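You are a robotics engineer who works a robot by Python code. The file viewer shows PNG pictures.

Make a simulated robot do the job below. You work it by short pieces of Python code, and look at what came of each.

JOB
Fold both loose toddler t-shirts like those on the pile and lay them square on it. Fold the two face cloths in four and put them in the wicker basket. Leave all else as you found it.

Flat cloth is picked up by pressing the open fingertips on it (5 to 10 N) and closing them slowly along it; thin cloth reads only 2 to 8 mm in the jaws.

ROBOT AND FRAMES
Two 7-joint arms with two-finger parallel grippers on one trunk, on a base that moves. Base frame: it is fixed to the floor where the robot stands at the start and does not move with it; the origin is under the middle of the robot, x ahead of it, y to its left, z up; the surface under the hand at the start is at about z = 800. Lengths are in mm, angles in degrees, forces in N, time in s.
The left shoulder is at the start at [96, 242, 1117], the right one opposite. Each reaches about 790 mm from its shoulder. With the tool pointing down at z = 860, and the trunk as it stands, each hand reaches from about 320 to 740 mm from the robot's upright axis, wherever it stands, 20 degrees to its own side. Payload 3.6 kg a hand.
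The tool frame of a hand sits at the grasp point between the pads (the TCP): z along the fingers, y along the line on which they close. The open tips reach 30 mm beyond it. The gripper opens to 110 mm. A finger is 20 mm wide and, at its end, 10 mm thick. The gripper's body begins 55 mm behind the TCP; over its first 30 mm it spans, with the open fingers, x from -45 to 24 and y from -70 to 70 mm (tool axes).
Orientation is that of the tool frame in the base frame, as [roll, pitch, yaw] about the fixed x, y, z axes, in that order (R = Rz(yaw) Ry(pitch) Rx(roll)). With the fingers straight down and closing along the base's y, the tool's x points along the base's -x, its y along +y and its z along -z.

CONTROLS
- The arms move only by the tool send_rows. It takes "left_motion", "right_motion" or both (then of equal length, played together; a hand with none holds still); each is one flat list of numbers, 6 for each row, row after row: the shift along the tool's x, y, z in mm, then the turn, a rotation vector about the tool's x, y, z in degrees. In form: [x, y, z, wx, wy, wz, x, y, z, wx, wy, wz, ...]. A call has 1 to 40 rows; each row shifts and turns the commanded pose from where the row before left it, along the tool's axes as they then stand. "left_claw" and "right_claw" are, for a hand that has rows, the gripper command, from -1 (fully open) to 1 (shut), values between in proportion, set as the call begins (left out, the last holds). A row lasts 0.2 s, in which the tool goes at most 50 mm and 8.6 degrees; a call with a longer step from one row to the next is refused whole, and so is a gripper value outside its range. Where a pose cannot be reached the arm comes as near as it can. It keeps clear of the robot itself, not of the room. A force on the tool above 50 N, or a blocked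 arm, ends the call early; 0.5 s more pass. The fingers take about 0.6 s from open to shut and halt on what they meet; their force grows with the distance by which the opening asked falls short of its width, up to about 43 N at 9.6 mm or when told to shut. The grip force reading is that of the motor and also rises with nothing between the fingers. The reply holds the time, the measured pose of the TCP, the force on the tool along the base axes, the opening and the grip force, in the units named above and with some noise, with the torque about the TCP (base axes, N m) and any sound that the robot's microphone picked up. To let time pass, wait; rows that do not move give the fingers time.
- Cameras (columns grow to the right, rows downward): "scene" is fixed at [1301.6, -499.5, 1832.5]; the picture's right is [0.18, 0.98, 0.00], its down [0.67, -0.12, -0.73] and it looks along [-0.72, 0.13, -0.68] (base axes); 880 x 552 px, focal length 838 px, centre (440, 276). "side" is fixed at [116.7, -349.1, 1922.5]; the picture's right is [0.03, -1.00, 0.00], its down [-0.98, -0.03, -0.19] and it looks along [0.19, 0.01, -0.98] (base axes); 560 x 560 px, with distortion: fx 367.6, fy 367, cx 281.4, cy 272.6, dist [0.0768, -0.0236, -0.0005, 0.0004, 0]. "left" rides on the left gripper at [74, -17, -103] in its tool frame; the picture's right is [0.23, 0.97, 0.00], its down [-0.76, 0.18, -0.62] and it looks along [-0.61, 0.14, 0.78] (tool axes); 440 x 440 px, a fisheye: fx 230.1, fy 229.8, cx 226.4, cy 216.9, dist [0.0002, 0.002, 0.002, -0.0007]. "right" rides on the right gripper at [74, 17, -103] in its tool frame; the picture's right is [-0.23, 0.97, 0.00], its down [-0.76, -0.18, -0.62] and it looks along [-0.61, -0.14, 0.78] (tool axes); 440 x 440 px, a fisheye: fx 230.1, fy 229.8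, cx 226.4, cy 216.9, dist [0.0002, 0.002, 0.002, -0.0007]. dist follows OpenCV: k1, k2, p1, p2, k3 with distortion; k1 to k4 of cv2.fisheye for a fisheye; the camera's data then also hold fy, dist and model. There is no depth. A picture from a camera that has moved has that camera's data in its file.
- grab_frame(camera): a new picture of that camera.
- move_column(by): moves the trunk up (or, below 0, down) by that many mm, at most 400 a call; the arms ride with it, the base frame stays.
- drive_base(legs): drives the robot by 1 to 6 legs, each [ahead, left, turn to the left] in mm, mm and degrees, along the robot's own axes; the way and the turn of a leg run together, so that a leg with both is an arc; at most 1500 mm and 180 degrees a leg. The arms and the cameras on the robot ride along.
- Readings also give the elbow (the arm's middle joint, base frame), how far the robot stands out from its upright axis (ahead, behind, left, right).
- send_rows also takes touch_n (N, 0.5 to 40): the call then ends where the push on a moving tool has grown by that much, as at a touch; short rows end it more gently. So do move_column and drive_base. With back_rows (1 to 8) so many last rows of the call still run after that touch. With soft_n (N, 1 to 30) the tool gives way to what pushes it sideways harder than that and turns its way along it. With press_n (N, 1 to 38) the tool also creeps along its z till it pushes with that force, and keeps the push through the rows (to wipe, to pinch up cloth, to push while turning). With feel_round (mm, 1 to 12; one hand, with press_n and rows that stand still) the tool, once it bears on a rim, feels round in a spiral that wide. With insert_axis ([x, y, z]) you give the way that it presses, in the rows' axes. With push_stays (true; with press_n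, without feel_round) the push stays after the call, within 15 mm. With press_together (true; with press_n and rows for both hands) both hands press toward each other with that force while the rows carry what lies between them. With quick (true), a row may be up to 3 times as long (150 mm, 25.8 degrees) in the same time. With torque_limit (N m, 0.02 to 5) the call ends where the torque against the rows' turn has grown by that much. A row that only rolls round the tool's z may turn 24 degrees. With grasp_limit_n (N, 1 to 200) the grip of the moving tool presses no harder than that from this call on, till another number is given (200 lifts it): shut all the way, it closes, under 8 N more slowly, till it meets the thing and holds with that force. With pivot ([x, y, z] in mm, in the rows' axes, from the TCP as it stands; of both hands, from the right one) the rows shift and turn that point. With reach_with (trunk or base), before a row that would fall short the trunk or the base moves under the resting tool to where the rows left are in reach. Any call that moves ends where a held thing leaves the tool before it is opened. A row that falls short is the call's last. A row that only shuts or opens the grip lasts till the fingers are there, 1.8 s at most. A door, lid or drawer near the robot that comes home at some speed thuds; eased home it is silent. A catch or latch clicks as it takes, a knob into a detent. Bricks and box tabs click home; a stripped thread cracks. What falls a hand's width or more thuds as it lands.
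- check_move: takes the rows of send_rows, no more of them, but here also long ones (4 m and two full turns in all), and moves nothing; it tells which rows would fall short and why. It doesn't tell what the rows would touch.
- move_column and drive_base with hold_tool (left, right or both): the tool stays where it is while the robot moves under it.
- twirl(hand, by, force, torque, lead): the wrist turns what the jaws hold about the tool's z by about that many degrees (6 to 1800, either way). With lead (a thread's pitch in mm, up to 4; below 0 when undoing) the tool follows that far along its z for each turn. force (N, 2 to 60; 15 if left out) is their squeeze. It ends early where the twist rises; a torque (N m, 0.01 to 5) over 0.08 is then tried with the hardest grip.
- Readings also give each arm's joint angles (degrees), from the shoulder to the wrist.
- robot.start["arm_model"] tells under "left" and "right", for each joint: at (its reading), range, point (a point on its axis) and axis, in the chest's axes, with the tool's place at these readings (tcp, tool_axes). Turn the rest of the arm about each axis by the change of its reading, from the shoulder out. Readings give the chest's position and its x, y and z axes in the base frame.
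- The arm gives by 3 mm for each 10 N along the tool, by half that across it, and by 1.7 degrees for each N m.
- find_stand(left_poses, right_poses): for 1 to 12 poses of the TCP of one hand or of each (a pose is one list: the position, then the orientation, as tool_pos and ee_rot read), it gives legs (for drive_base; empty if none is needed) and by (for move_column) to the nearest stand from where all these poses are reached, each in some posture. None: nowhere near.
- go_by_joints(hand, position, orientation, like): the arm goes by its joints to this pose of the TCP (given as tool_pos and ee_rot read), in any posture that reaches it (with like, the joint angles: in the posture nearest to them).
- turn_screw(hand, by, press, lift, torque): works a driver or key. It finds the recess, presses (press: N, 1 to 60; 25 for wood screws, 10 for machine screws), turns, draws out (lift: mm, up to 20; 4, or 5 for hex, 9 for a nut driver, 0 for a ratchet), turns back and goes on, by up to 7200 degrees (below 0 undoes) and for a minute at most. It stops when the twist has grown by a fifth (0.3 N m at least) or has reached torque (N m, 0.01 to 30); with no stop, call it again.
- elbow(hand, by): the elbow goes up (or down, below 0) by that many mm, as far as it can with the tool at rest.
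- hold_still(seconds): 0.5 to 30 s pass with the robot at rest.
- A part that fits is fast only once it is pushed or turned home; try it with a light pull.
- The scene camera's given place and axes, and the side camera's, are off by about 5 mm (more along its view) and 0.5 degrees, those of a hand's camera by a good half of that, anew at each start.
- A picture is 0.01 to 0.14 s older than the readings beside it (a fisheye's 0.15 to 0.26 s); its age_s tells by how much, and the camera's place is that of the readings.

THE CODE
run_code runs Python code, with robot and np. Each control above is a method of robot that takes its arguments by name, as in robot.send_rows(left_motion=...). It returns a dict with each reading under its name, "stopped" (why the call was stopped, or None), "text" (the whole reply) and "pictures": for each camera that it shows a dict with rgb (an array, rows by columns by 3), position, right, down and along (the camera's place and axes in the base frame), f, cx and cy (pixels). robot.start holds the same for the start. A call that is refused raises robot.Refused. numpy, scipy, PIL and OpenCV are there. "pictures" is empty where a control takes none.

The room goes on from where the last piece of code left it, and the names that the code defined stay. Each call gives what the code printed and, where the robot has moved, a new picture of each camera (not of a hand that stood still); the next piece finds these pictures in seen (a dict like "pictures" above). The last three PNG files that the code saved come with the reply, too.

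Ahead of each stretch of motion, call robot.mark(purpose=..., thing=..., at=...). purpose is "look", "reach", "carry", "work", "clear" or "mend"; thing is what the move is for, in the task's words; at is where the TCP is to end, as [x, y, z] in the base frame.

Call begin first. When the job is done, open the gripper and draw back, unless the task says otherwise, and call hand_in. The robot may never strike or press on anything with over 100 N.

Request:
begin()

```text
The code runs in /workdir/runs/start0.
t: 0.0
left_tool_pos: [413.2, -6.4, 1015.6]
left_ee_rot: [-179.6, 0.3, -179.7]
left_force: [0.0, 0.0, 0.0]
left_wrist_torque: [0.0, 0.0, 0.0]
left_width: 110.0
left_grasp_force: 0.1
left_joint angles: [117.0, 13.1, -88.9, 105.4, -110.6, 109.6, -122.5]
left_elbow: [395.9, 284.0, 1196.0]
right_tool_pos: [308.0, -363.1, 967.0]
right_ee_rot: [-180.0, 0.4, -179.8]
right_force: [0.0, 0.0, 0.0]
right_wrist_torque: [0.0, 0.0, 0.0]
right_width: 110.0
right_grasp_force: 0.0
right_joint angles: [24.4, 123.3, -18.1, 143.2, -92.4, 73.1, -160.7]
right_elbow: [89.1, -508.0, 1281.9]
trunk travel left (down, up): [-234.0, 529.0]
robot x, y, heading: [-2.3, -2.3, -0.0]
stands out: [480.0, 270.0, 330.0, 590.0]
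chest position: [77.2, -0.3, 1120.6]
chest axes: [[0.9769, 0.0, -0.2136], [0.0, 1.0, 0.0002], [0.2136, -0.0002, 0.9769]]
at 0 s; pictures: scene, right, left, side
```

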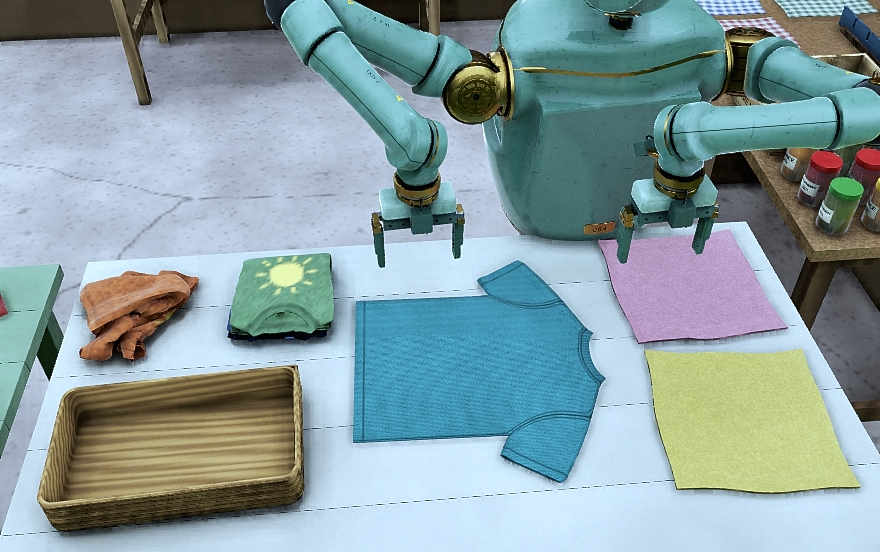

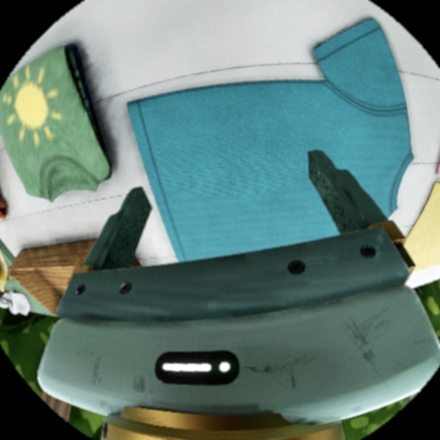

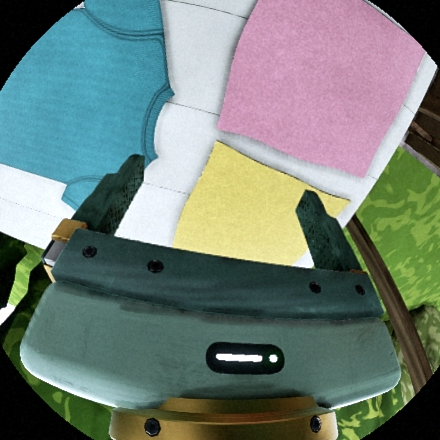

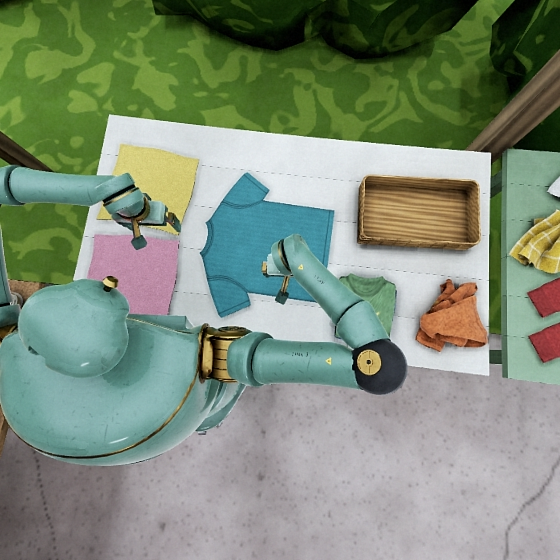

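```python
import cv2, json
from PIL import Image
S=robot.start
print(S.keys())
for k,v in S['pictures'].items():
    print(k,{a:(b if a!='rgb' else b.shape) for a,b in v.items()})
print(S['arm_model'])
def save(a,name,s=1):
    im=Image.fromarray(np.asarray(a).astype(np.uint8))
    if s!=1: im=im.resize((int(im.width*s),int(im.height*s)),Image.LANCZOS)
    im.save(name)
sc=S['pictures']['scene']['rgb']
save(sc[230:390,60:360],'a.png',4)
save(sc[220:520,330:880],'b.png',2.4)
save(S['pictures']['side']['rgb'][100:400,60:560],'c.png',2.6)
```

```text
dict_keys(['stopped', 'text', 't', 'left_tool_pos', 'left_ee_rot', 'left_force', 'left_wrist_torque', 'left_width', 'left_grasp_force', 'left_joint angles', 'left_elbow', 'right_tool_pos', 'right_ee_rot', 'right_force', 'right_wrist_torque', 'right_width', 'right_grasp_force', 'right_joint angles', 'right_elbow', 'trunk travel left (down, up)', 'robot x, y, heading', 'stands out', 'chest position', 'chest axes', 'pictures', 'arm_model'])
scene {'position': array([1301.6, -499.5, 1832.5]), 'right': array([0.1754, 0.9845, 0.    ]), 'down': array([ 0.6689, -0.1191, -0.7337]), 'along': array([-0.7224,  0.1287, -0.6794]), 'f': 838.5, 'cx': 440.0, 'cy': 276.0, 'age_s': 0.095, 'rgb': (552, 880, 3)}
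right {'position': array([ 232.8, -344.2, 1068.3]), 'right': array([0.2264, 0.974 , 0.0018]), 'down': array([ 0.7573, -0.1772,  0.6286]), 'along': array([ 0.6126, -0.141 , -0.7777]), 'f': 230.1, 'cx': 226.4, 'cy': 216.9, 'fy': 229.8, 'dist': array([ 0.0002,  0.002 ,  0.002 , -0.0007]), 'model': 'fisheye', 'age_s': 0.22, 'rgb': (440, 440, 3)}
left {'position': array([ 338.9,  -23.8, 1117.6]), 'right': array([-0.2301,  0.9731, -0.0076]), 'down': array([0.758 , 0.1841, 0.6257]), 'along': array([ 0.6103,  0.1383, -0.7801]), 'f': 230.1, 'cx': 226.4, 'cy': 216.9, 'fy': 229.8, 'dist': array([ 0.0002,  0.002 ,  0.002 , -0.0007]), 'model': 'fisheye', 'age_s': 0.198, 'rgb': (440, 440, 3)}
side {'position': array([ 116.7, -349.1, 1922.5]), 'right': array([ 0.0331, -0.9995,  0.    ]), 'down': array([-0.9809, -0.0325, -0.1917]), 'along': array([ 0.1916,  0.0063, -0.9814]), 'f': 367.6, 'cx': 281.4, 'cy': 272.6, 'fy': 367.0, 'dist': array([ 0.0768, -0.0236, -0.0005,  0.0004,  0.    ]), 'model': 'radial', 'age_s': 0.098, 'rgb': (560, 560, 3)}
{'left': {'at': [117.04, 13.09, -88.88, 105.41, -110.64, 109.63, -122.54], 'range': [[-66.0, 170.0], [-23.0, 147.0], [-147.0, 147.0], [2.0, 144.0], [-164.0, 164.0], [-164.0, 164.0], [-172.0, 172.0]], 'point': [[19.4, 173.9, 0.1], [19.4, 241.9, 0.1], [100.6, 263.1, 41.6], [295.6, 284.2, 141.9], [317.4, 190.9, 155.2], [308.6, -4.7, 154.9], [320.6, -5.1, 101.3]], 'axis': [[0.0, -1.0, 0.0002], [-0.4551, 0.0002, 0.8904], [-0.8673, -0.2265, -0.4433], [0.459, -0.0193, -0.8882], [0.0447, 0.999, 0.0014], [0.6013, 0.4729, 0.644], [-0.2186, 0.0067, 0.9758]], 'slides': [False, False, False, False, False, False, False], 'tcp': [350.2, -6.0, -30.5], 'tool_axes': [[-0.9758, -0.0052, -0.2186], [-0.0036, 1.0, -0.0077], [0.2186, -0.0067, -0.9758]]}, 'right': {'at':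 [24.4, 123.28, -18.15, 143.17, -92.43, 73.13, -160.65], 'range': [[-66.0, 170.0], [-23.0, 147.0], [-147.0, 147.0], [2.0, 144.0], [-164.0, 164.0], [-164.0, 164.0], [-172.0, 172.0]], 'point': [[19.4, -173.5, 0.2], [19.4, -241.5, 0.2], [-1.9, -319.8, 47.0], [-23.1, -507.3, 160.7], [66.2, -473.7, 144.8], [215.9, -362.7, 84.8], [228.1, -362.7, 31.1]], 'axis': [[0.0, -1.0, 0.0002], [-0.9105, 0.0, -0.4136], [-0.227, -0.8359, 0.4998], [-0.0449, 0.5216, 0.852], [0.7648, 0.5666, -0.3066], [-0.1718, 0.8161, -0.5518], [0.2207, -0.0001, -0.9753]], 'slides': [False, False, False, False, False, False, False], 'tcp': [257.9, -362.7, -100.5], 'tool_axes': [[-0.9753, -0.003, -0.2207], [-0.0029, 1.0, -0.0008], [0.2207, -0.0001, -0.9753]]}}
at 0 s; pictures: a.png, b.png, c.png
```

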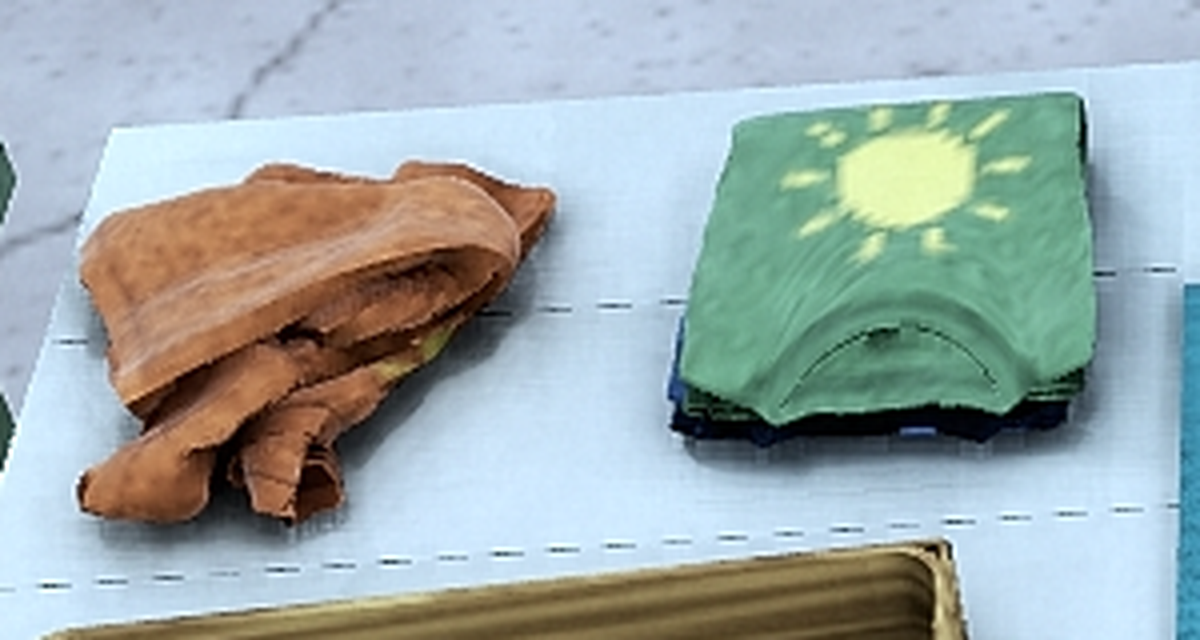

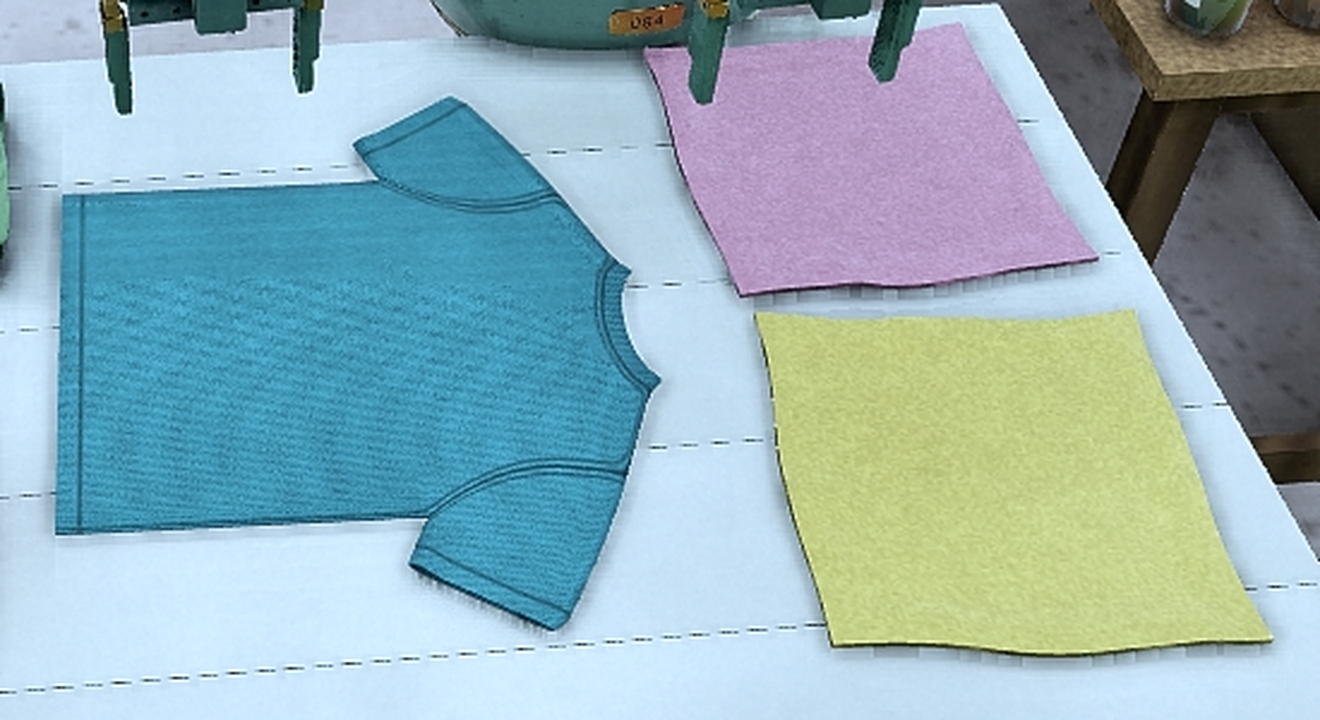

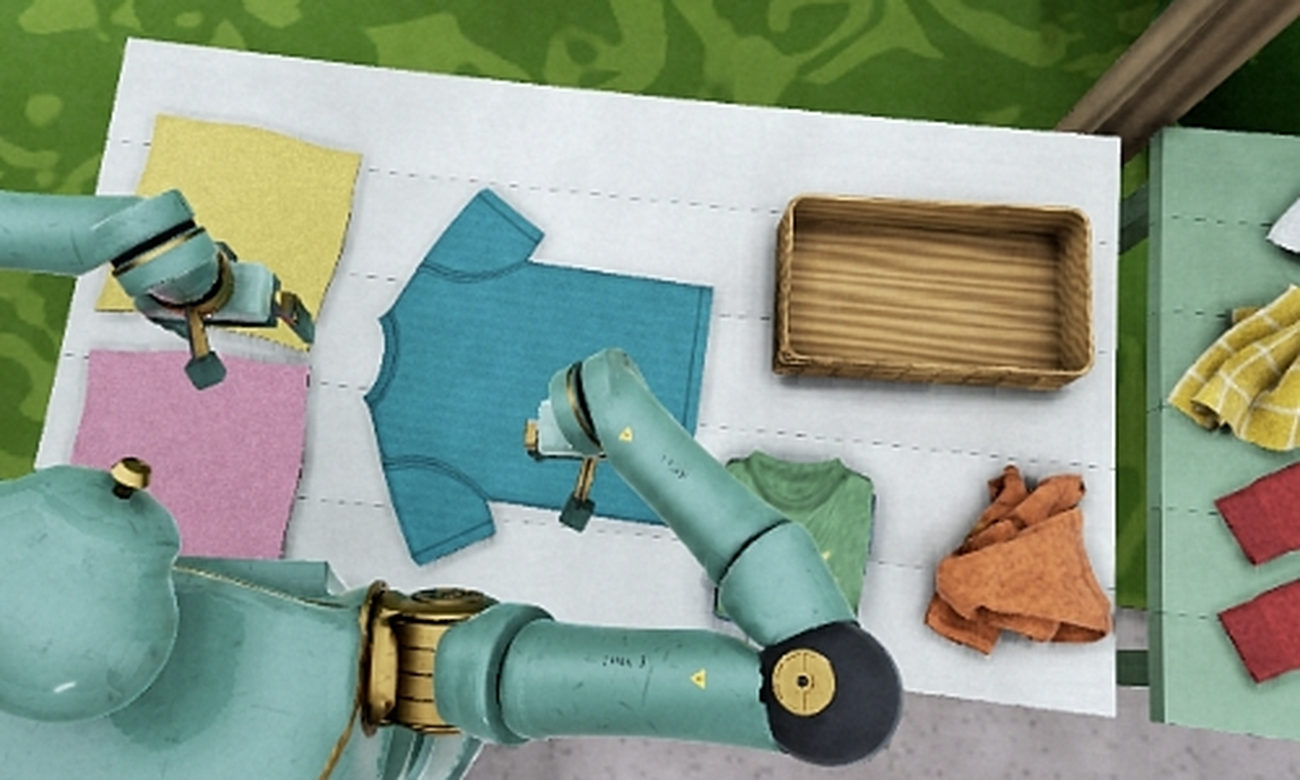

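```python
from scipy.spatial.transform import Rotation as Rot
def proj(cam,P):
    P=np.asarray(P,float); d=P-cam['position']
    x=d@cam['right']; y=d@cam['down']; z=d@cam['along']
    fy=cam.get('fy',cam['f'])
    m=cam.get('model')
    if m=='fisheye':
        r=np.hypot(x,y); th=np.arctan2(r,z); k=cam['dist']
        td=th*(1+k[0]*th**2+k[1]*th**4+k[2]*th**6+k[3]*th**8)
        s=td/np.maximum(r,1e-9); a=x*s;b=y*s
    else:
        a=x/z;b=y/z
        if m=='radial':
            k1,k2,p1,p2,k3=cam['dist']; r2=a*a+b*b
            s=1+k1*r2+k2*r2**2+k3*r2**3
            a,b=a*s+2*p1*a*b+p2*(r2+2*a*a), b*s+p1*(r2+2*b*b)+2*p2*a*b
    return np.stack([cam['cx']+cam['f']*a,cam['cy']+fy*b],-1)
def ray(cam,u,v):
    fy=cam.get('fy',cam['f']); m=cam.get('model')
    a=(u-cam['cx'])/cam['f']; b=(v-cam['cy'])/fy
    if m=='fisheye':
        td=np.hypot(a,b); th=td;k=cam['dist']
        for i in range(20): th=td/(1+k[0]*th**2+k[1]*th**4+k[2]*th**6+k[3]*th**8)
        d=np.array([np.sin(th)*a/max(td,1e-9),np.sin(th)*b/max(td,1e-9),np.cos(th)])
    else:
        if m=='radial':
            k1,k2,p1,p2,k3=cam['dist']; a0,b0=a,b
            for i in range(30):
                r2=a*a+b*b; s=1+k1*r2+k2*r2**2+k3*r2**3
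                a,b=(a0-2*p1*a*b-p2*(r2+2*a*a))/s,(b0-p1*(r2+2*b*b)-2*p2*a*b)/s
        d=np.array([a,b,1.])
    w=d[0]*cam['right']+d[1]*cam['down']+d[2]*cam['along']
    return w/np.linalg.norm(w)
def bp(cam,u,v,z=800):
    w=ray(cam,u,v); t=(z-cam['position'][2])/w[2]; return cam['position']+t*w
def tri(obs):
    A=np.zeros((3,3));b=np.zeros(3)
    for cam,u,v in obs:
        w=ray(cam,u,v); M=np.eye(3)-np.outer(w,w); A+=M;b+=M@cam['position']
    p=np.linalg.solve(A,b)
    return p,[round(float(np.linalg.norm((np.eye(3)-np.outer(ray(c,u,v),ray(c,u,v)))@(p-c['position']))),1) for c,u,v in obs]
def top(cam,x0,x1,y0,y1,s=1.0,z=800,grid=50,name=None,pts=None):
    # picture: up=+x, left=+y
    W=int((y1-y0)*s);H=int((x1-x0)*s)
    ys=y1-(np.arange(W))/s; xs=x1-(np.arange(H))/s
    Y,X=np.meshgrid(ys,xs)
    uv=proj(cam,np.stack([X,Y,np.full_like(X,z)],-1)).astype(np.float32)
    im=cv2.remap(np.ascontiguousarray(cam['rgb']),uv[...,0],uv[...,1],cv2.INTER_CUBIC)
    if grid:
        ov=im.copy()
        for x in range(int(np.ceil(x0/grid))*grid,int(x1)+1,grid):
            r=int(round((x1-x)*s)); cv2.line(ov,(0,r),(W,r),(255,0,0) if x%100==0 else (255,150,150),1)
        for y in range(int(np.ceil(y0/grid))*grid,int(y1)+1,grid):
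            c=int(round((y1-y)*s)); cv2.line(ov,(c,0),(c,H),(255,0,0) if y%100==0 else (255,150,150),1)
        im=cv2.addWeighted(im,0.72,ov,0.28,0)
        st=100 if s<1.5 else 50
        for x in range(int(np.ceil(x0/st))*st,int(x1)+1,st):
            cv2.putText(im,str(x),(2,int((x1-x)*s)-2),cv2.FONT_HERSHEY_SIMPLEX,0.45,(0,0,0),1,cv2.LINE_AA)
        for y in range(int(np.ceil(y0/st))*st,int(y1)+1,st):
            cv2.putText(im,str(y),(int((y1-y)*s)+2,12),cv2.FONT_HERSHEY_SIMPLEX,0.45,(0,0,0),1,cv2.LINE_AA)
    if pts is not None:
        for p in pts: cv2.circle(im,(int((y1-p[1])*s),int((x1-p[0])*s)),4,(255,0,255),-1)
    if name: Image.fromarray(im).save(name)
    return im
P0=S['pictures']; SC=P0['scene']; SD=P0['side']
top(SC,0,900,-1100,350,1.0,name='a.png'); top(SD,0,900,-1100,350,1.0,name='b.png')
def bS(u,v): return (330+(u+.5)/2.4-.5,220+(v+.5)/2.4-.5)
def cS(u,v): return (60+(u+.5)/2.6-.5,100+(v+.5)/2.6-.5)
for n,p,q in [('hemfar',(56,533),(712,287)),('slvfar1',(556,630),(486,188)),('slvfar2',(409,566),(544,235)),('slvnear1',(452,96),(420,566)),('slvnear2',(353,145),(496,532)),('neck far',(661,380),(379,319)),('neck near',(631,271),(363,398)),('yel',(831,645),(362,153)),('yel2',(1272,640),(157,114)),('pink',(741,294),(309,366)),('pink2',(1098,259),(89,350))]:
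    a=bS(*p);b=cS(*q)
    print(n,tri([(SC,*a),(SD,*b)]),bp(SC,*a).round(),bp(SD,*b).round())
```

```text
hemfar (array([ 543.70742363, -498.4915068 ,  806.05203642]), [2.8, 2.8]) [ 540. -496.  800.] [ 546. -502.  800.]
slvfar1 (array([ 665.34196359, -214.23141746,  805.31844157]), [3.6, 3.6]) [ 662. -209.  800.] [ 667. -217.  800.]
slvfar2 (array([ 605.57837501, -289.40987867,  805.23329647]), [3.3, 3.3]) [ 602. -285.  800.] [ 607. -292.  800.]
slvnear1 (array([ 191.69622671, -160.53292265,  805.66539171]), [4.6, 4.6]) [ 185. -154.  800.] [ 191. -164.  800.]
slvnear2 (array([ 233.73624804, -246.87360885,  807.42044353]), [4.4, 4.4]) [ 226. -241.  800.] [ 234. -251.  800.]
neck far (array([490.43013905, -91.67406841, 804.01625313]), [4.1, 4.1]) [487. -86. 800.] [491. -95. 800.]
neck near (array([390.65530087, -79.85827336, 803.13224049]), [3.6, 3.6]) [388. -75. 800.] [391. -83. 800.]
yel (array([705.06077079, -57.87201001, 807.2114212 ]), [3.1, 3.1]) [701. -51. 800.] [708. -59. 800.]
yel2 (array([746.71580614, 200.29234272, 805.30452189]), [3.3, 3.3]) [743. 208. 800.] [748. 199. 800.]
pink (array([427.48125084, -12.94003807, 805.77772615]), [3.7, 3.7]) [422.  -6. 800.] [428. -15. 800.]
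pink2 (array([438.05073615, 248.16281383, 803.40973071]), [3.0, 3.0]) [434. 254. 800.] [438. 247. 800.]
at 0 s; pictures: a.png, b.png
```

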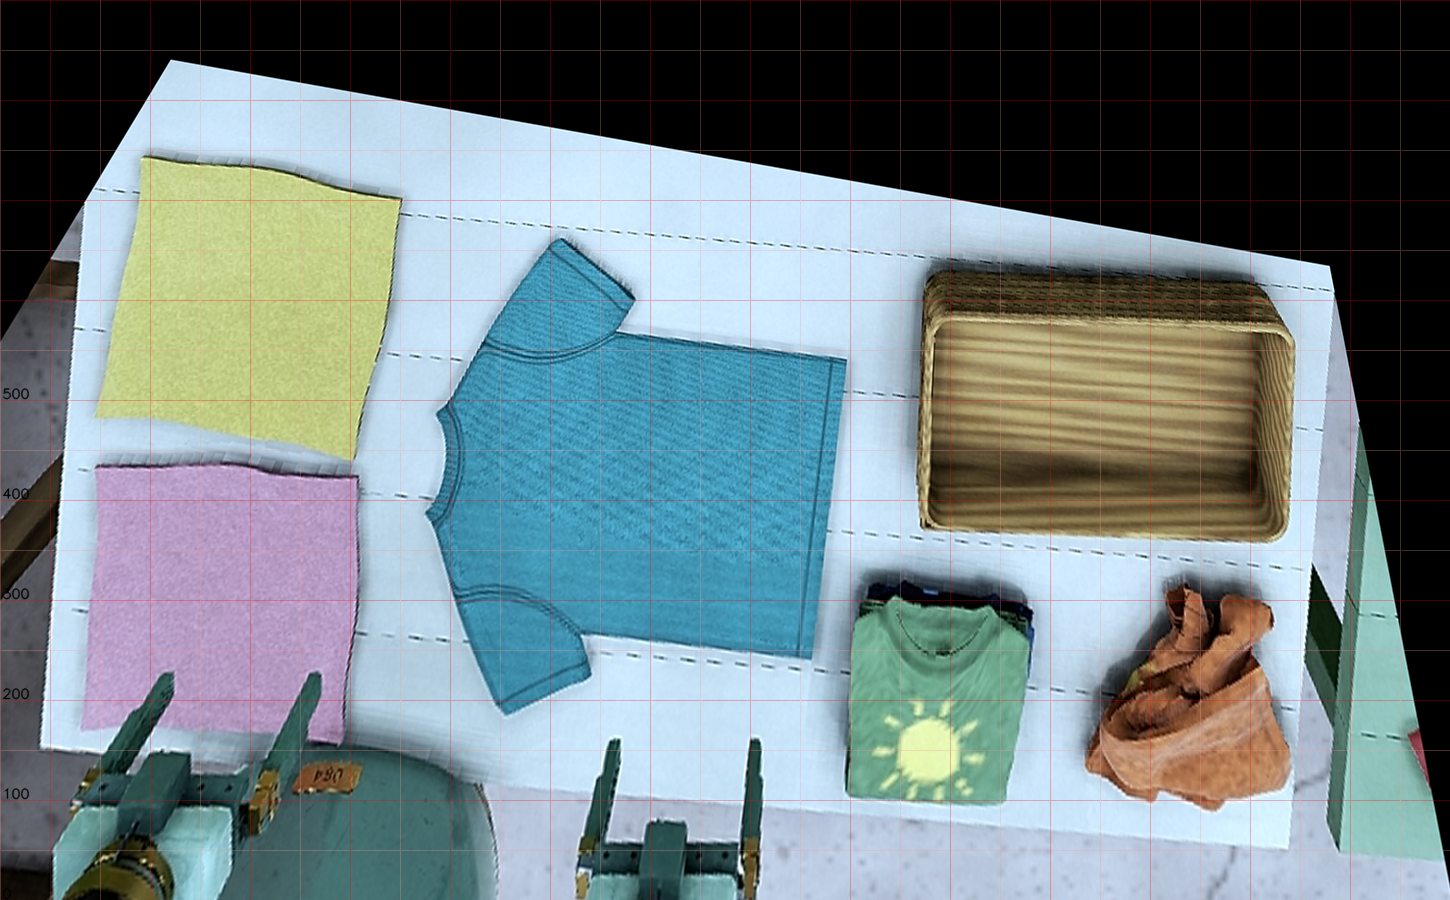

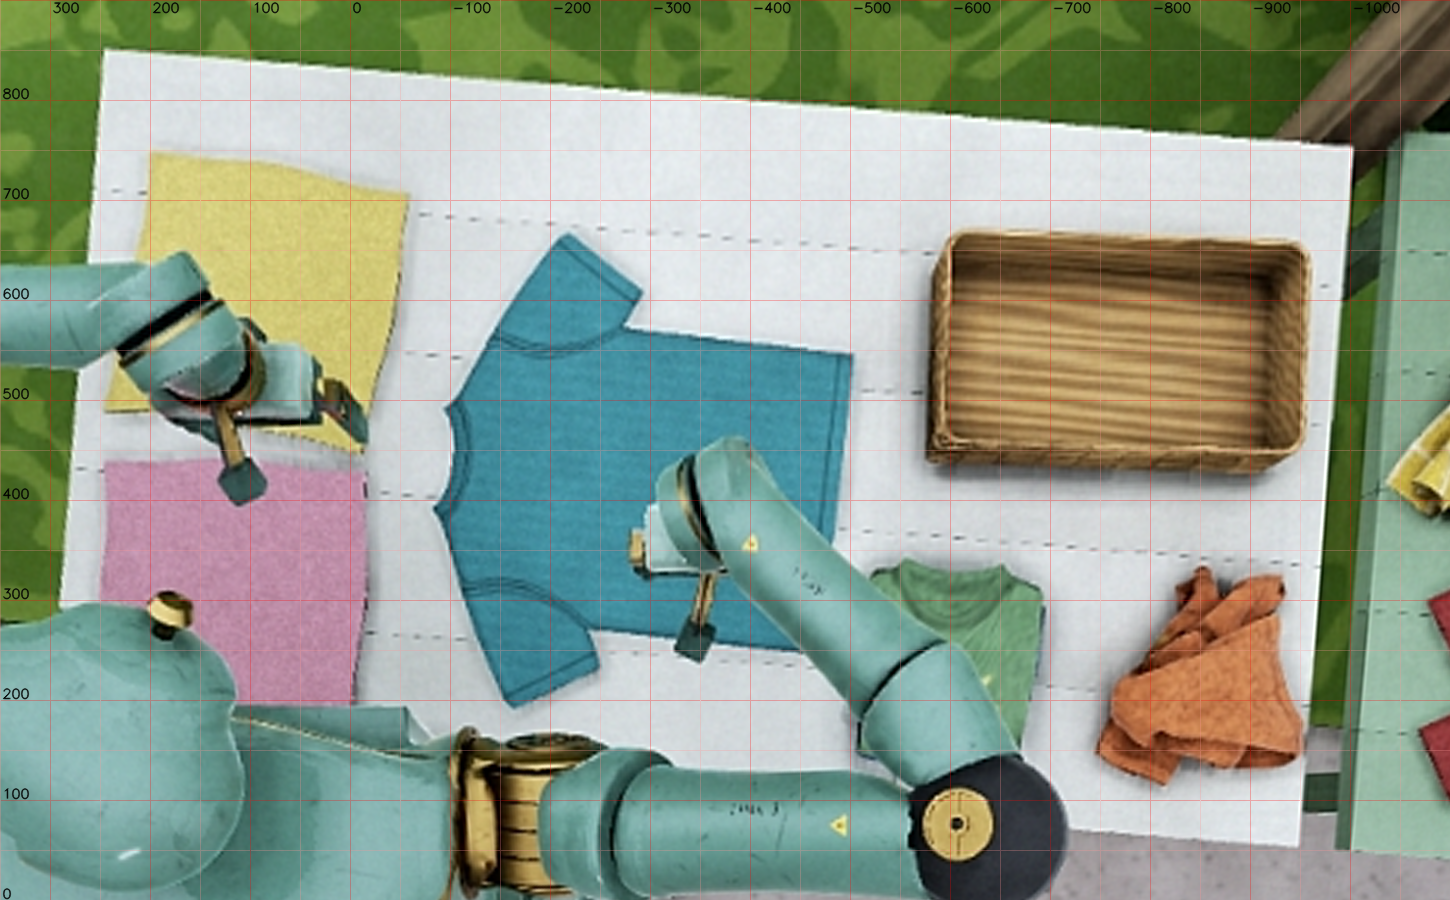

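```python
def aS(u,v): return (60+(u+.5)/4-.5,230+(v+.5)/4-.5)
for n,p,q in [('pile neckL',(1012,412),(752,452)),('pile neckR',(778,420),(838,459)),('pile shR',(682,378),(876,487)),('pile shL',(1093,360),(727,464))]:
    print(n,tri([(SC,*aS(*p)),(SD,*cS(*q))]))
for z in (825,835):
  print(z,[bp(SC,*aS(*p),z).round() for p in [(737,120),(1080,94),(1093,360),(682,378)]])
R0=Rot.from_euler('xyz',[180,0,180],degrees=True)
def ori(yaw=0,tilt=0,tdir=0):
    # yaw about base z from default; tilt: hand body leans by 'tilt' deg toward base azimuth tdir
    ax=np.array([-np.sin(np.radians(tdir)),np.cos(np.radians(tdir)),0])
    return Rot.from_rotvec(ax*np.radians(tilt))*Rot.from_euler('z',yaw,degrees=True)*R0
def eul(R): return [float(a) for a in R.as_euler('xyz',degrees=True)]
def pl(p,R): return [float(a) for a in p]+eul(R)
Rr=ori(-6.7)
L=[pl([225,-200,830],Rr),pl([620,-245,830],Rr),pl([430,-220,900],Rr)]
Rp=[pl([262,-450,830],Rr),pl([528,-480,830],Rr)]
print(robot.find_stand(left_poses=L,right_poses=Rp))
print(robot.find_stand(left_poses=L[1:],right_poses=Rp[1:]))
print(robot.find_stand(left_poses=L[:1],right_poses=Rp[:1]))
save(P0['right']['rgb'],'a.png',2.4)
```

```text
pile neckL (array([ 333.87566181, -542.40127767,  831.19783236]), [3.2, 3.2])
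pile neckR (array([ 327.56770267, -637.46334344,  838.10401029]), [4.8, 4.8])
pile shR (array([ 296.47599335, -677.55906033,  838.72600191]), [6.5, 6.5])
pile shL (array([ 317.52847969, -509.76029941,  839.4242567 ]), [5.8, 5.8])
825 [array([ 125., -650.,  825.]), array([ 135., -496.,  825.]), array([ 305., -504.,  825.]), array([ 285., -673.,  825.])]
835 [array([ 137., -648.,  835.]), array([ 146., -496.,  835.]), array([ 315., -504.,  835.]), array([ 295., -672.,  835.])]
{'stopped': None, 'text': 'legs: [[0.0, -300.0, 0.0], [0.0, 0.0, -15.0]]\nby: 100.0', 'legs': [[0.0, -300.0, 0.0], [0.0, 0.0, -15.0]], 'by': 100.0, 'pictures': {}}
{'stopped': None, 'text': 'legs: [[0.0, -225.0, 0.0], [0.0, 0.0, -15.0]]\nby: 0.0', 'legs': [[0.0, -225.0, 0.0], [0.0, 0.0, -15.0]], 'by': 0.0, 'pictures': {}}
{'stopped': None, 'text': 'legs: [[0.0, 0.0, -15.0]]\nby: 0.0', 'legs': [[0.0, 0.0, -15.0]], 'by': 0.0, 'pictures': {}}
at 0 s; pictures: scene, side, a.png
```

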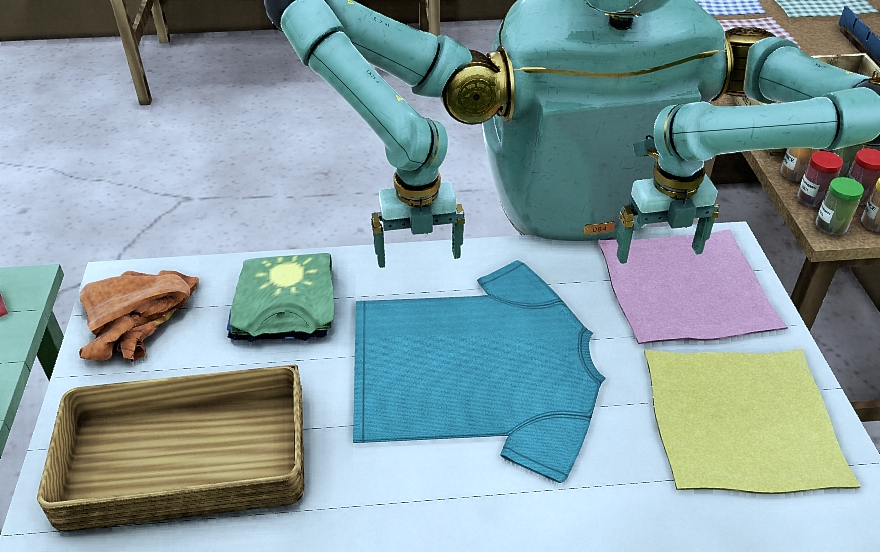

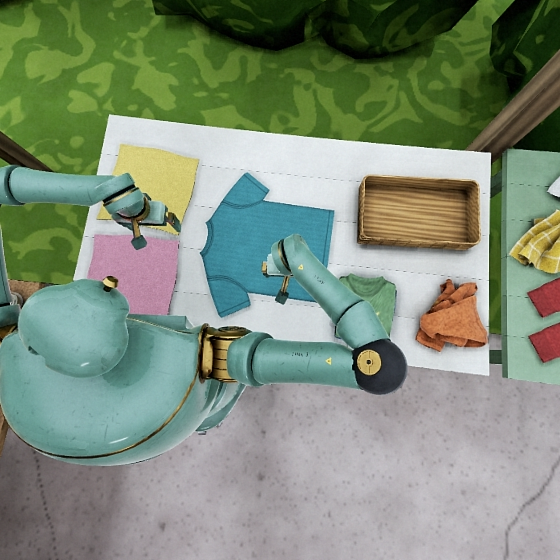

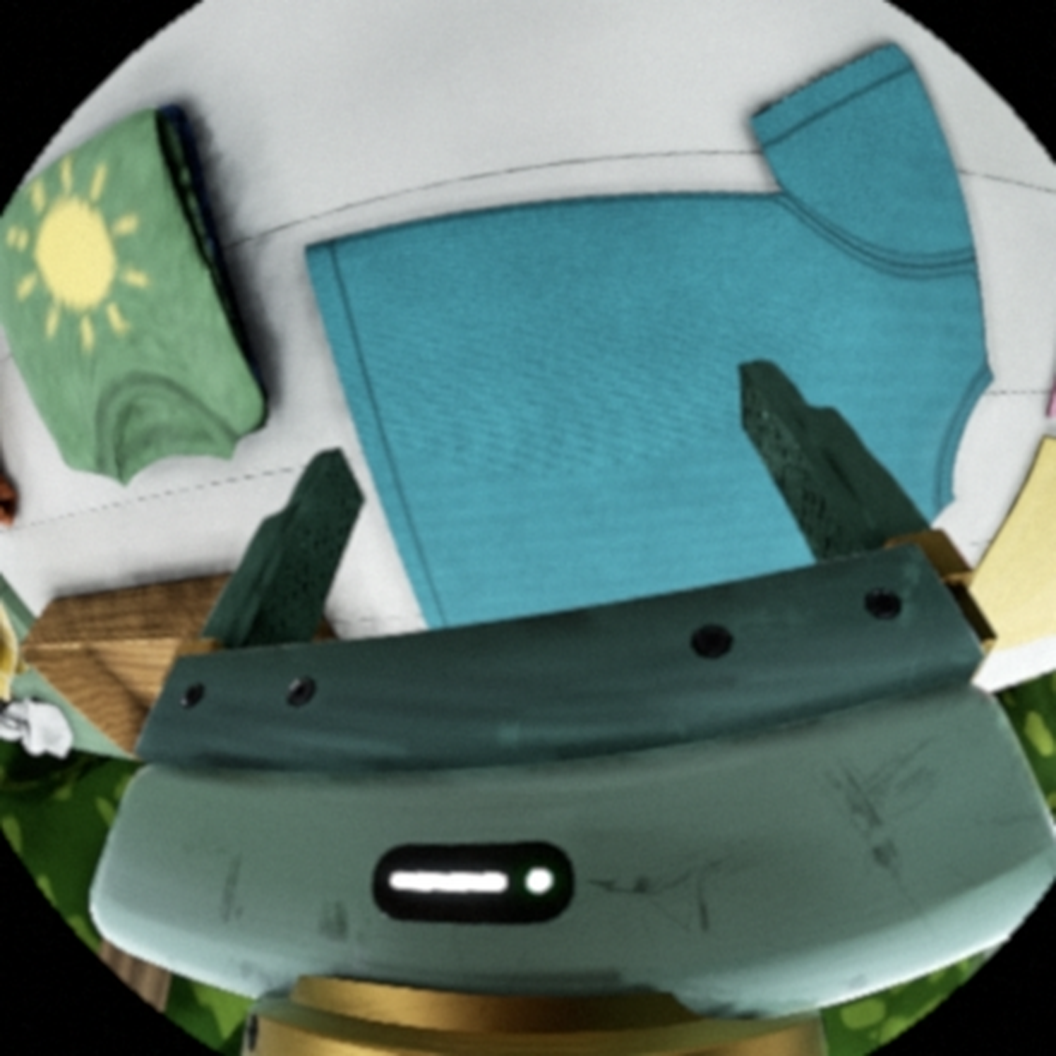

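```python
from scipy.spatial.transform import Slerp
from scipy.optimize import least_squares
ST=dict(S)
def upd(r):
    for k,v in r.items():
        if k not in('pictures','text'): ST[k]=v
    return r
def cur(h): return np.array(ST[h+'_tool_pos'],float),Rot.from_euler('xyz',ST[h+'_ee_rot'],degrees=True)
def rows_of(p0,R_0,poses):
    out=[];p,R=np.array(p0,float),R_0
    for q,Q in poses:
        q=np.array(q,float)
        out+=list(R.inv().apply(q-p))+list((R.inv()*Q).as_rotvec(degrees=True)); p,R=q,Q
    return [float(round(a,3)) for a in out]
def seg(a,b,n):
    sl=Slerp([0,1],Rot.concatenate([a[1],b[1]]))
    return [(np.array(a[0],float)+(np.array(b[0],float)-np.array(a[0],float))*t,sl(t)) for t in np.arange(1,n+1)/n]
def nrows(a,b,v=45,w=8):
    return max(1,int(np.ceil(max(np.linalg.norm(np.array(a[0],float)-np.array(b[0],float))/v,np.degrees((a[1].inv()*b[1]).magnitude())/w))))
def plan(ways,v=45,w=8,starts=None):
    # ways: {hand:[(p,R),...]} with the same number of waypoints
    hs=list(ways); prev={h:(starts[h] if starts else cur(h)) for h in hs}; st=dict(prev); out={h:[] for h in hs}
    for i in range(len(ways[hs[0]])):
        vi=v[i] if hasattr(v,'__len__') else v
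        n=max(nrows(prev[h],ways[h][i],vi,w) for h in hs)
        for h in hs: out[h]+=seg(prev[h],ways[h][i],n); prev[h]=ways[h][i]
    return {h+'_motion':rows_of(*st[h],out[h]) for h in hs}
AM=S['arm_model']
def fk(h,q):
    m=AM[h]; T=np.eye(4); pts=[]
    for i in range(7):
        p=np.array(m['point'][i]); a=np.array(m['axis'][i]); a=a/np.linalg.norm(a)
        pts.append(T[:3,:3]@p+T[:3,3])
        Rm=Rot.from_rotvec(a*np.radians(q[i]-m['at'][i])).as_matrix()
        M=np.eye(4);M[:3,:3]=Rm;M[:3,3]=p-Rm@p; T=T@M
    return T[:3,:3]@np.array(m['tcp'])+T[:3,3], T[:3,:3]@np.array(m['tool_axes']).T, pts
def chest(): return np.array(ST['chest position']),np.array(ST['chest axes']).T
def ik(h,p,R,q0,ch=None):
    cp,cR=ch or chest(); pc=cR.T@(np.array(p,float)-cp); Rc=cR.T@R.as_matrix()
    rg=np.array(AM[h]['range'])
    def f(q):
        a,b,_=fk(h,q); return np.r_[a-pc,Rot.from_matrix(b@Rc.T).as_rotvec(degrees=True)*4,(q-q0)*0.01]
    r=least_squares(f,np.clip(q0,rg[:,0]+1.1,rg[:,1]-1.1),bounds=(rg[:,0]+1,rg[:,1]-1))
    return r.x,np.linalg.norm(r.fun[:6])
def virt(stand,p,R):
    # pose as it would be for the robot as it stands now, if it stood at 'stand'
    x,y,hd=ST['robot x, y, heading']; D=Rot.from_euler('z',hd-stand[2],degrees=True)
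    return D.apply(np.array(p,float)-[stand[0],stand[1],0])+[x,y,0],D*R
def chk(ways,stand=None):
    if stand is not None: ways={h:[virt(stand,*w) for w in ws] for h,ws in ways.items()}
    kw={h+'_motion':rows_of(*cur(h),ws) for h,ws in ways.items()}
    return robot.check_move(**kw)['text']
for stand in [(-80,-320,-6.7),(-50,-320,-6.7)]:
  print(stand)
  print(chk({'left':[([620,-245,900],Rr),([620,-245,830],Rr),([500,-230,950],ori(-6.7,20,173)),([390,-220,850],ori(-6.7,40,173)),([225,-200,900],Rr),([225,-200,830],Rr),([330,-210,950],ori(-6.7,20,-7)),([470,-230,850],ori(-6.7,45,-7))],
   'right':[([528,-480,900],Rr),([528,-480,830],Rr),([470,-475,890],ori(-6.7,20,173)),([400,-470,850],ori(-6.7,40,173)),([262,-450,900],Rr),([262,-450,830],Rr),([320,-455,890],ori(-6.7,20,-7)),([400,-460,850],ori(-6.7,45,-7))]},stand))
for h in('left','right'):
    q=np.array(ST[h+'_joint angles'])
    for yaw in (0,45,90,135,-45,-90,-135,-180):
        p,_=cur(h)
        if yaw in(45,-45): q=np.array(ST[h+'_joint angles'])
        q,e=ik(h,[450,80 if h=='left' else -80,840],ori(yaw),q); print(h,yaw,q.round(),round(e,1))
```

```text
(-80, -320, -6.7)
left hand would fall short: row 1, 2, 4, 5, 6, 8 (row 1: joint 7 at its end (1 is at the shoulder); short by 37.0 mm and 0.0 degrees; another posture of the arm reaches the last pose; with reach_with the robot looks for a place from which the rows are in reach)
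right hand would fall short: row 8 (row 8: joint 7 at its end (1 is at the shoulder); short by 17.0 mm and 5.0 degrees; another posture of the arm reaches the last pose; with reach_with the robot looks for a place from which the rows are in reach)
(-50, -320, -6.7)
left hand would fall short: row 4, 5, 6, 7, 8 (row 4: joint 3, 5 at its end (1 is at the shoulder); short by 23.0 mm and 3.0 degrees; the last pose is in reach with the trunk moved by 50.0 mm; with reach_with the robot looks for a place from which the rows are in reach)
left 0 [  99.   26. -103.  108. -125.   93. -125.] 0.0
left 45 [  94.   27.  -96.  108. -131.  100.  -84.] 0.0
left 90 [  87.   27.  -88.  108. -139.  108.  -44.] 0.0
left 135 [  80.   27.  -81.  108. -148.  117.   -5.] 0.0
left -45 [ 104.   25. -108.  108. -119.   87. -167.] 0.0
left -90 [ 134.    3. -146.  118. -101.   35. -171.] 43.0
left -135 [ 139.   -5. -146.  128. -132.   32. -171.] 95.9
left -180 [ 160.  -22. -146.  133. -152.    9. -171.] 127.8
right 0 [ -65.  146.   61.  118. -110.   69. -117.] 50.4
right 45 [ -65.  146.   61.  118. -110.   69. -162.] 50.4
right 90 [ -63.  146.   52.  129. -133.   57. -171.] 92.7
right 135 [ -50.  146.   26.  131. -163.   19. -171.] 150.0
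right -45 [ -65.  146.   61.  118. -110.   69.  -72.] 50.4
right -90 [ -65.  146.   61.  118. -110.   69.  -27.] 50.5
right -135 [ -65.  146.   61.  118. -110.   69.   18.] 50.5
right -180 [ -65.  146.   61.  118. -110.   69.   63.] 50.5
at 0 s; pictures: scene, side
```

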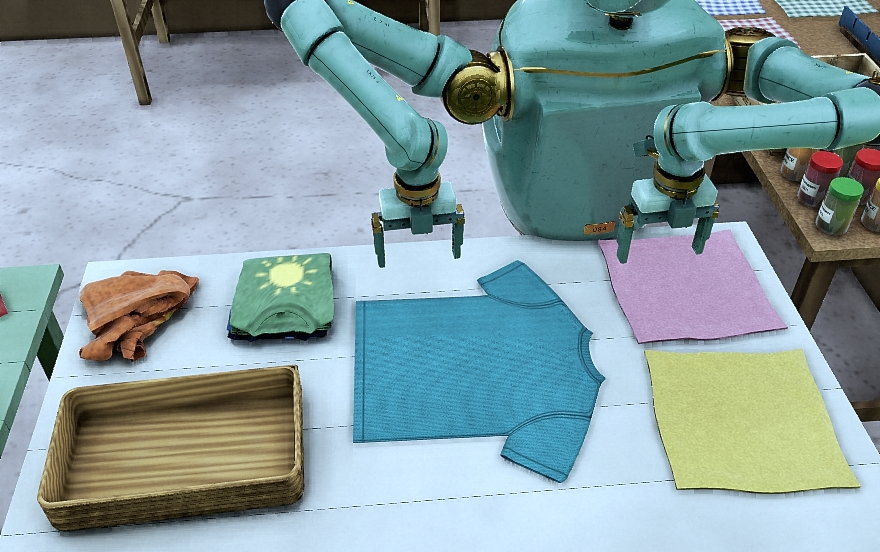

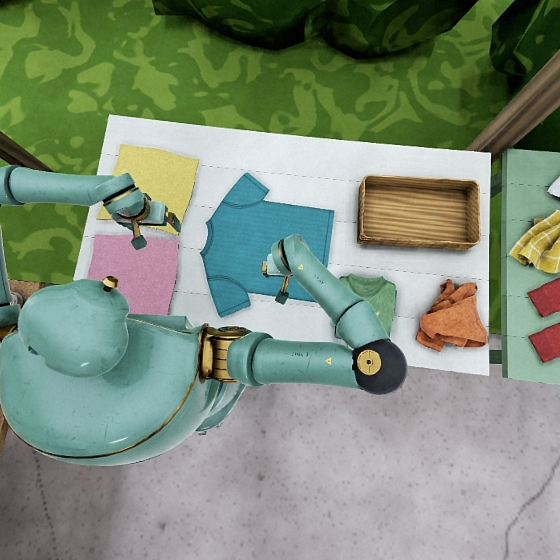

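```python
def ikm(h,p,R,q0,ch=None,wq=0.0,wm=1.0):
    cp,cR=ch or chest(); pc=cR.T@(np.array(p,float)-cp); Rc=cR.T@R.as_matrix()
    rg=np.array(AM[h]['range']); mid=rg.mean(1); hw=(rg[:,1]-rg[:,0])/2
    def f(q):
        a,b,_=fk(h,q); return np.r_[a-pc,Rot.from_matrix(b@Rc.T).as_rotvec(degrees=True)*4,wm*((q-mid)/hw)**3,(q-q0)*wq]
    r=least_squares(f,np.clip(q0,rg[:,0]+1.1,rg[:,1]-1.1),bounds=(rg[:,0]+1,rg[:,1]-1),max_nfev=80)
    el=cp+cR@fk(h,r.x)[2][3]
    return r.x,np.linalg.norm(r.fun[:6]),el
rng=np.random.default_rng(0)
for h,p in(('left',[500,120,830]),('right',[500,-120,830])):
    rg=np.array(AM[h]['range']); sols=[]
    for i in range(25):
        q,e,el=ikm(h,p,ori(0),rng.uniform(rg[:,0],rg[:,1]))
        if e<1 and not any(np.abs(q-s).max()<15 for s in sols): sols.append(q); print(h,q.round(),el.round())
```

```text
left [ 54.  16. -42. 100. 150. 163. 157.] [316. 311. 904.]
left [ 105.   29. -111.   99. -115.   83. -133.] [ 384.  367. 1117.]
left [  89.   31.  -90.  100.  109. -103.  101.] [ 371.  377. 1050.]
right [  89.   31.  -90.   99.  109. -103.  101.] [ 371. -377. 1050.]
right [ 106.   28. -113.   99. -113.   81. -132.] [ 385. -364. 1125.]
right [ 54.  16. -42.  99. 150. 163. 157.] [ 316. -311.  904.]
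at 0 s; pictures: none, as the robot has not moved
```

```python
O=np.array([440.5,-86.]); ang=-6.7
V=np.array([np.cos(np.radians(ang)),np.sin(np.radians(ang))]); U=np.array([V[1],-V[0]])
def uv(u,v,z): return np.r_[O+U*u+V*v,z]
def chest_at(stand,dz=0):
    cp,cR=chest(); x,y,hd=ST['robot x, y, heading']; D=Rot.from_euler('z',stand[2]-hd,degrees=True)
    return D.apply(cp-[x,y,0])+[stand[0],stand[1],dz],D.as_matrix()@cR
def H(t=0,d=0,yaw=0): return ori(180+ang+yaw,t,ang+d)
seqL=[(uv(134,200,830),H()),(uv(134,80,920),H(20,180)),(uv(134,-35,835),H(50,180)),(uv(134,-200,830),H()),(uv(134,-80,920),H(20)),(uv(134,35,835),H(40)),(uv(40,60,830),H(15)),(uv(200,60,980),H(25,-60)),(uv(380,60,850),H(45,-75))]
seqR=[(uv(370,137,830),H()),(uv(370,80,870),H(20,180)),(uv(370,25,835),H(50,180)),(uv(370,-137,830),H()),(uv(370,-80,870),H(20)),(uv(370,-25,835),H(40)),(uv(40,-60,830),H(15,180)),(uv(200,-60,980),H(25,-120)),(uv(380,-60,850),H(45,-105))]
qn=np.array([105,29,-111,99,-115,83,45.])
for stand in [(-70,-310,-6.7),(-100,-310,-6.7)]:
    print(stand); ch=chest_at(stand)
    for h,sq in(('left',seqL),('right',seqR)):
        q=qn.copy()
        for p,R in sq:
            q,e,el=ikm(h,p,R,q,ch); print(h,p.round(),q.round(),round(e,1),el.round())
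```

```text
(-70, -310, -6.7)
left [ 624. -242.  830.] [  95.    3. -101.   26. -112.   94.   -6.] 0.0 [ 362. -129. 1072.]
left [ 504. -228.  920.] [ 112.   35. -106.  106. -129.   85.   50.] 0.0 [ 341.   45. 1156.]
left [ 390. -215.  835.] [ 129.    3. -146.  133. -163.   83.  125.] 46.4 [ 345. -113. 1234.]
left [ 226. -196.  830.] [ 116.   28. -130.  143. -128.   71.   95.] 15.2 [ 351.   15. 1167.]
left [ 345. -210.  920.] [ 108.   38. -100.  113. -103.  107.   39.] 0.0 [ 336.   60. 1137.]
left [ 460. -223.  835.] [  97.   14. -111.   52. -102.  128.  -10.] 0.0 [ 367.  -68. 1077.]
left [ 495. -133.  830.] [  99.   36. -104.   78. -111.  103.    8.] 0.0 [ 340.   51. 1094.]
left [ 477. -292.  980.] [ 121.    3. -115.   65. -110.  127.   10.] 0.0 [ 353. -127. 1204.]
left [ 456. -470.  850.] [  92.  -22.  -97.   42. -163.  147.    3.] 84.2 [ 311. -254. 1065.]
right [ 533. -469.  830.] [  98.   12. -103.   60. -113.   90.   21.] 0.0 [ 304. -632. 1089.]
right [ 477. -463.  870.] [ 108.   24. -110.  100. -131.   80.   59.] 0.0 [ 281. -697. 1138.]
right [ 422. -456.  835.] [ 126.   -1. -146.  120. -163.   76.  125.] 18.7 [ 296. -572. 1219.]
right [ 261. -437.  830.] [ 102.   28. -111.  131. -130.   88.   79.] 0.0 [ 272. -714. 1106.]
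right [ 318. -444.  870.] [ 102.   28. -102.  107. -105.  100.   46.] 0.0 [ 273. -713. 1107.]
right [ 373. -451.  835.] [  96.   16. -106.   72.  -97.  117.   13.] 0.0 [ 295. -654. 1073.]
right [ 376. -119.  830.] [  81.  -22.  -90.   71. -159.  104.   60.] 37.3 [ 275. -447. 1017.]
right [ 358. -278.  980.] [ 116.   12.  -96.  113. -118.   75.   84.] 0.0 [ 297. -629. 1186.]
right [ 337. -456.  850.] [  67.   57.  -77.  128. -123.   50.   53.] 0.0 [ 130. -823. 1009.]
(-100, -310, -6.7)
left [ 624. -242.  830.] [  94.   -3.  -96.   11. -114.   93.  -13.] 18.4 [ 325. -161. 1067.]
left [ 504. -228.  920.] [ 112.   33. -106.   98. -127.   83.   44.] 0.0 [ 316.   35. 1153.]
left [ 390. -215.  835.] [ 128.    9. -146.  129. -163.   78.  120.] 43.8 [ 319.  -80. 1228.]
left [ 226. -196.  830.] [ 107.   38. -120.  142. -134.   84.   82.] 0.0 [ 306.   62. 1125.]
left [ 345. -210.  920.] [ 109.   37. -101.  106. -103.  108.   33.] 0.0 [ 310.   51. 1140.]
left [ 460. -223.  835.] [  95.    5. -114.   32. -108.  137.  -26.] 0.0 [ 334. -114. 1066.]
left [ 495. -133.  830.] [  99.   32. -104.   67. -110.  104.    1.] 0.0 [ 320.   27. 1092.]
left [ 477. -292.  980.] [ 119.   -1. -117.   54. -113.  131.    1.] 0.0 [ 323. -147. 1192.]
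left [ 456. -470.  850.] [  93.  -22.  -96.   38. -163.  142.    2.] 94.6 [ 281. -254. 1066.]
right [ 533. -469.  830.] [  97.    5. -102.   44. -112.   92.   11.] 0.0 [ 279. -594. 1081.]
right [ 477. -463.  870.] [ 107.   22. -109.   92. -128.   78.   54.] 0.0 [ 257. -684. 1133.]
right [ 422. -456.  835.] [ 124.    1. -146.  115. -163.   72.  123.] 13.5 [ 268. -583. 1211.]
right [ 261. -437.  830.] [ 102.   28. -110.  125. -127.   88.   73.] 0.0 [ 243. -713. 1106.]
right [ 318. -444.  870.] [ 102.   25. -102.  100. -104.  101.   40.] 0.0 [ 249. -701. 1110.]
right [ 373. -451.  835.] [  96.   11. -107.   60.  -99.  122.    4.] 0.0 [ 273. -627. 1073.]
right [ 376. -119.  830.] [  83.  -22.  -90.   67. -155.   99.   58.] 41.8 [ 248. -447. 1025.]
right [ 358. -278.  980.] [ 115.   11.  -96.  107. -115.   74.   78.] 0.0 [ 269. -627. 1181.]
right [ 337. -456.  850.] [  71.   54.  -80.  122. -117.   49.   49.] 0.0 [ 119. -815. 1015.]
at 0 s; pictures: none, as the robot has not moved
```

```python
def leg_to(stand):
    x,y,hd=ST['robot x, y, heading']; th=np.radians(stand[2]-hd); h=np.radians(hd)
    d=np.array([[np.cos(h),np.sin(h)],[-np.sin(h),np.cos(h)]])@np.array([stand[0]-x,stand[1]-y])
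    M=np.eye(2) if abs(th)<1e-4 else np.array([[np.sin(th),-(1-np.cos(th))],[1-np.cos(th),np.sin(th)]])/th
    v=np.linalg.solve(M,d); return [float(v[0]),float(v[1]),float(np.degrees(th))]
def brief(r):
    upd(r)
    print('t',r.get('t'),'stopped',r.get('stopped'),'base',ST['robot x, y, heading'],'trunk',ST['trunk travel left (down, up)'])
    for h in('left','right'):
        print(' ',h,ST[h+'_tool_pos'],ST[h+'_ee_rot'],'F',ST[h+'_force'],'w',ST[h+'_width'],'g',ST[h+'_grasp_force'],'q',np.round(ST[h+'_joint angles']).astype(int).tolist())
    first=r['text'].split('\n')
    ex=[l for l in first if not any(l.startswith(k) for k in('t:','left_','right_','trunk','robot x','stands','chest'))]
    if ex: print('  >>',' | '.join(ex))
    return r
robot.mark(purpose='reach',thing='blue t-shirt',at=[624,-242,830])
r=brief(robot.drive_base(legs=[leg_to((-68,-310,-6.7))]))
print(chk({'left':seg(cur('left'),(uv(134,200,880),ori(90)),1)+[(uv(134,200,870),H())]+seqL[:2]+[(uv(134,-35,835),H(30,180))]}))
print(chk({'right':seg(cur('right'),(uv(370,137,900),ori(-90)),1)+[(uv(370,137,870),H())]+seqR[:2]+[(uv(370,25,835),H(35,180))]}))
```

```text
t 2.7 stopped None base [-66.1, -308.7, -6.6] trunk [-234.0, 529.0]
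  left [343.4, -363.0, 1015.5] [-179.6, 0.2, 173.5] F [-0.5, 0.0, -0.3] w 110.0 g 0.1 q [117, 13, -89, 105, -111, 110, -122]
  right [196.5, -704.7, 967.1] [-180.0, 0.4, 173.4] F [-0.1, 0.3, 0.5] w 110.0 g 0.1 q [24, 123, -18, 143, -92, 73, -161]
every row is in reach
right hand would fall short: row 5 (row 5: the arm would meet the other arm; short by 54.0 mm and 13.0 degrees; the last pose is in reach with the trunk moved by 50.0 mm; with reach_with the robot looks for a place from which the rows are in reach)
at 3 s; pictures: scene, right, left, side
```

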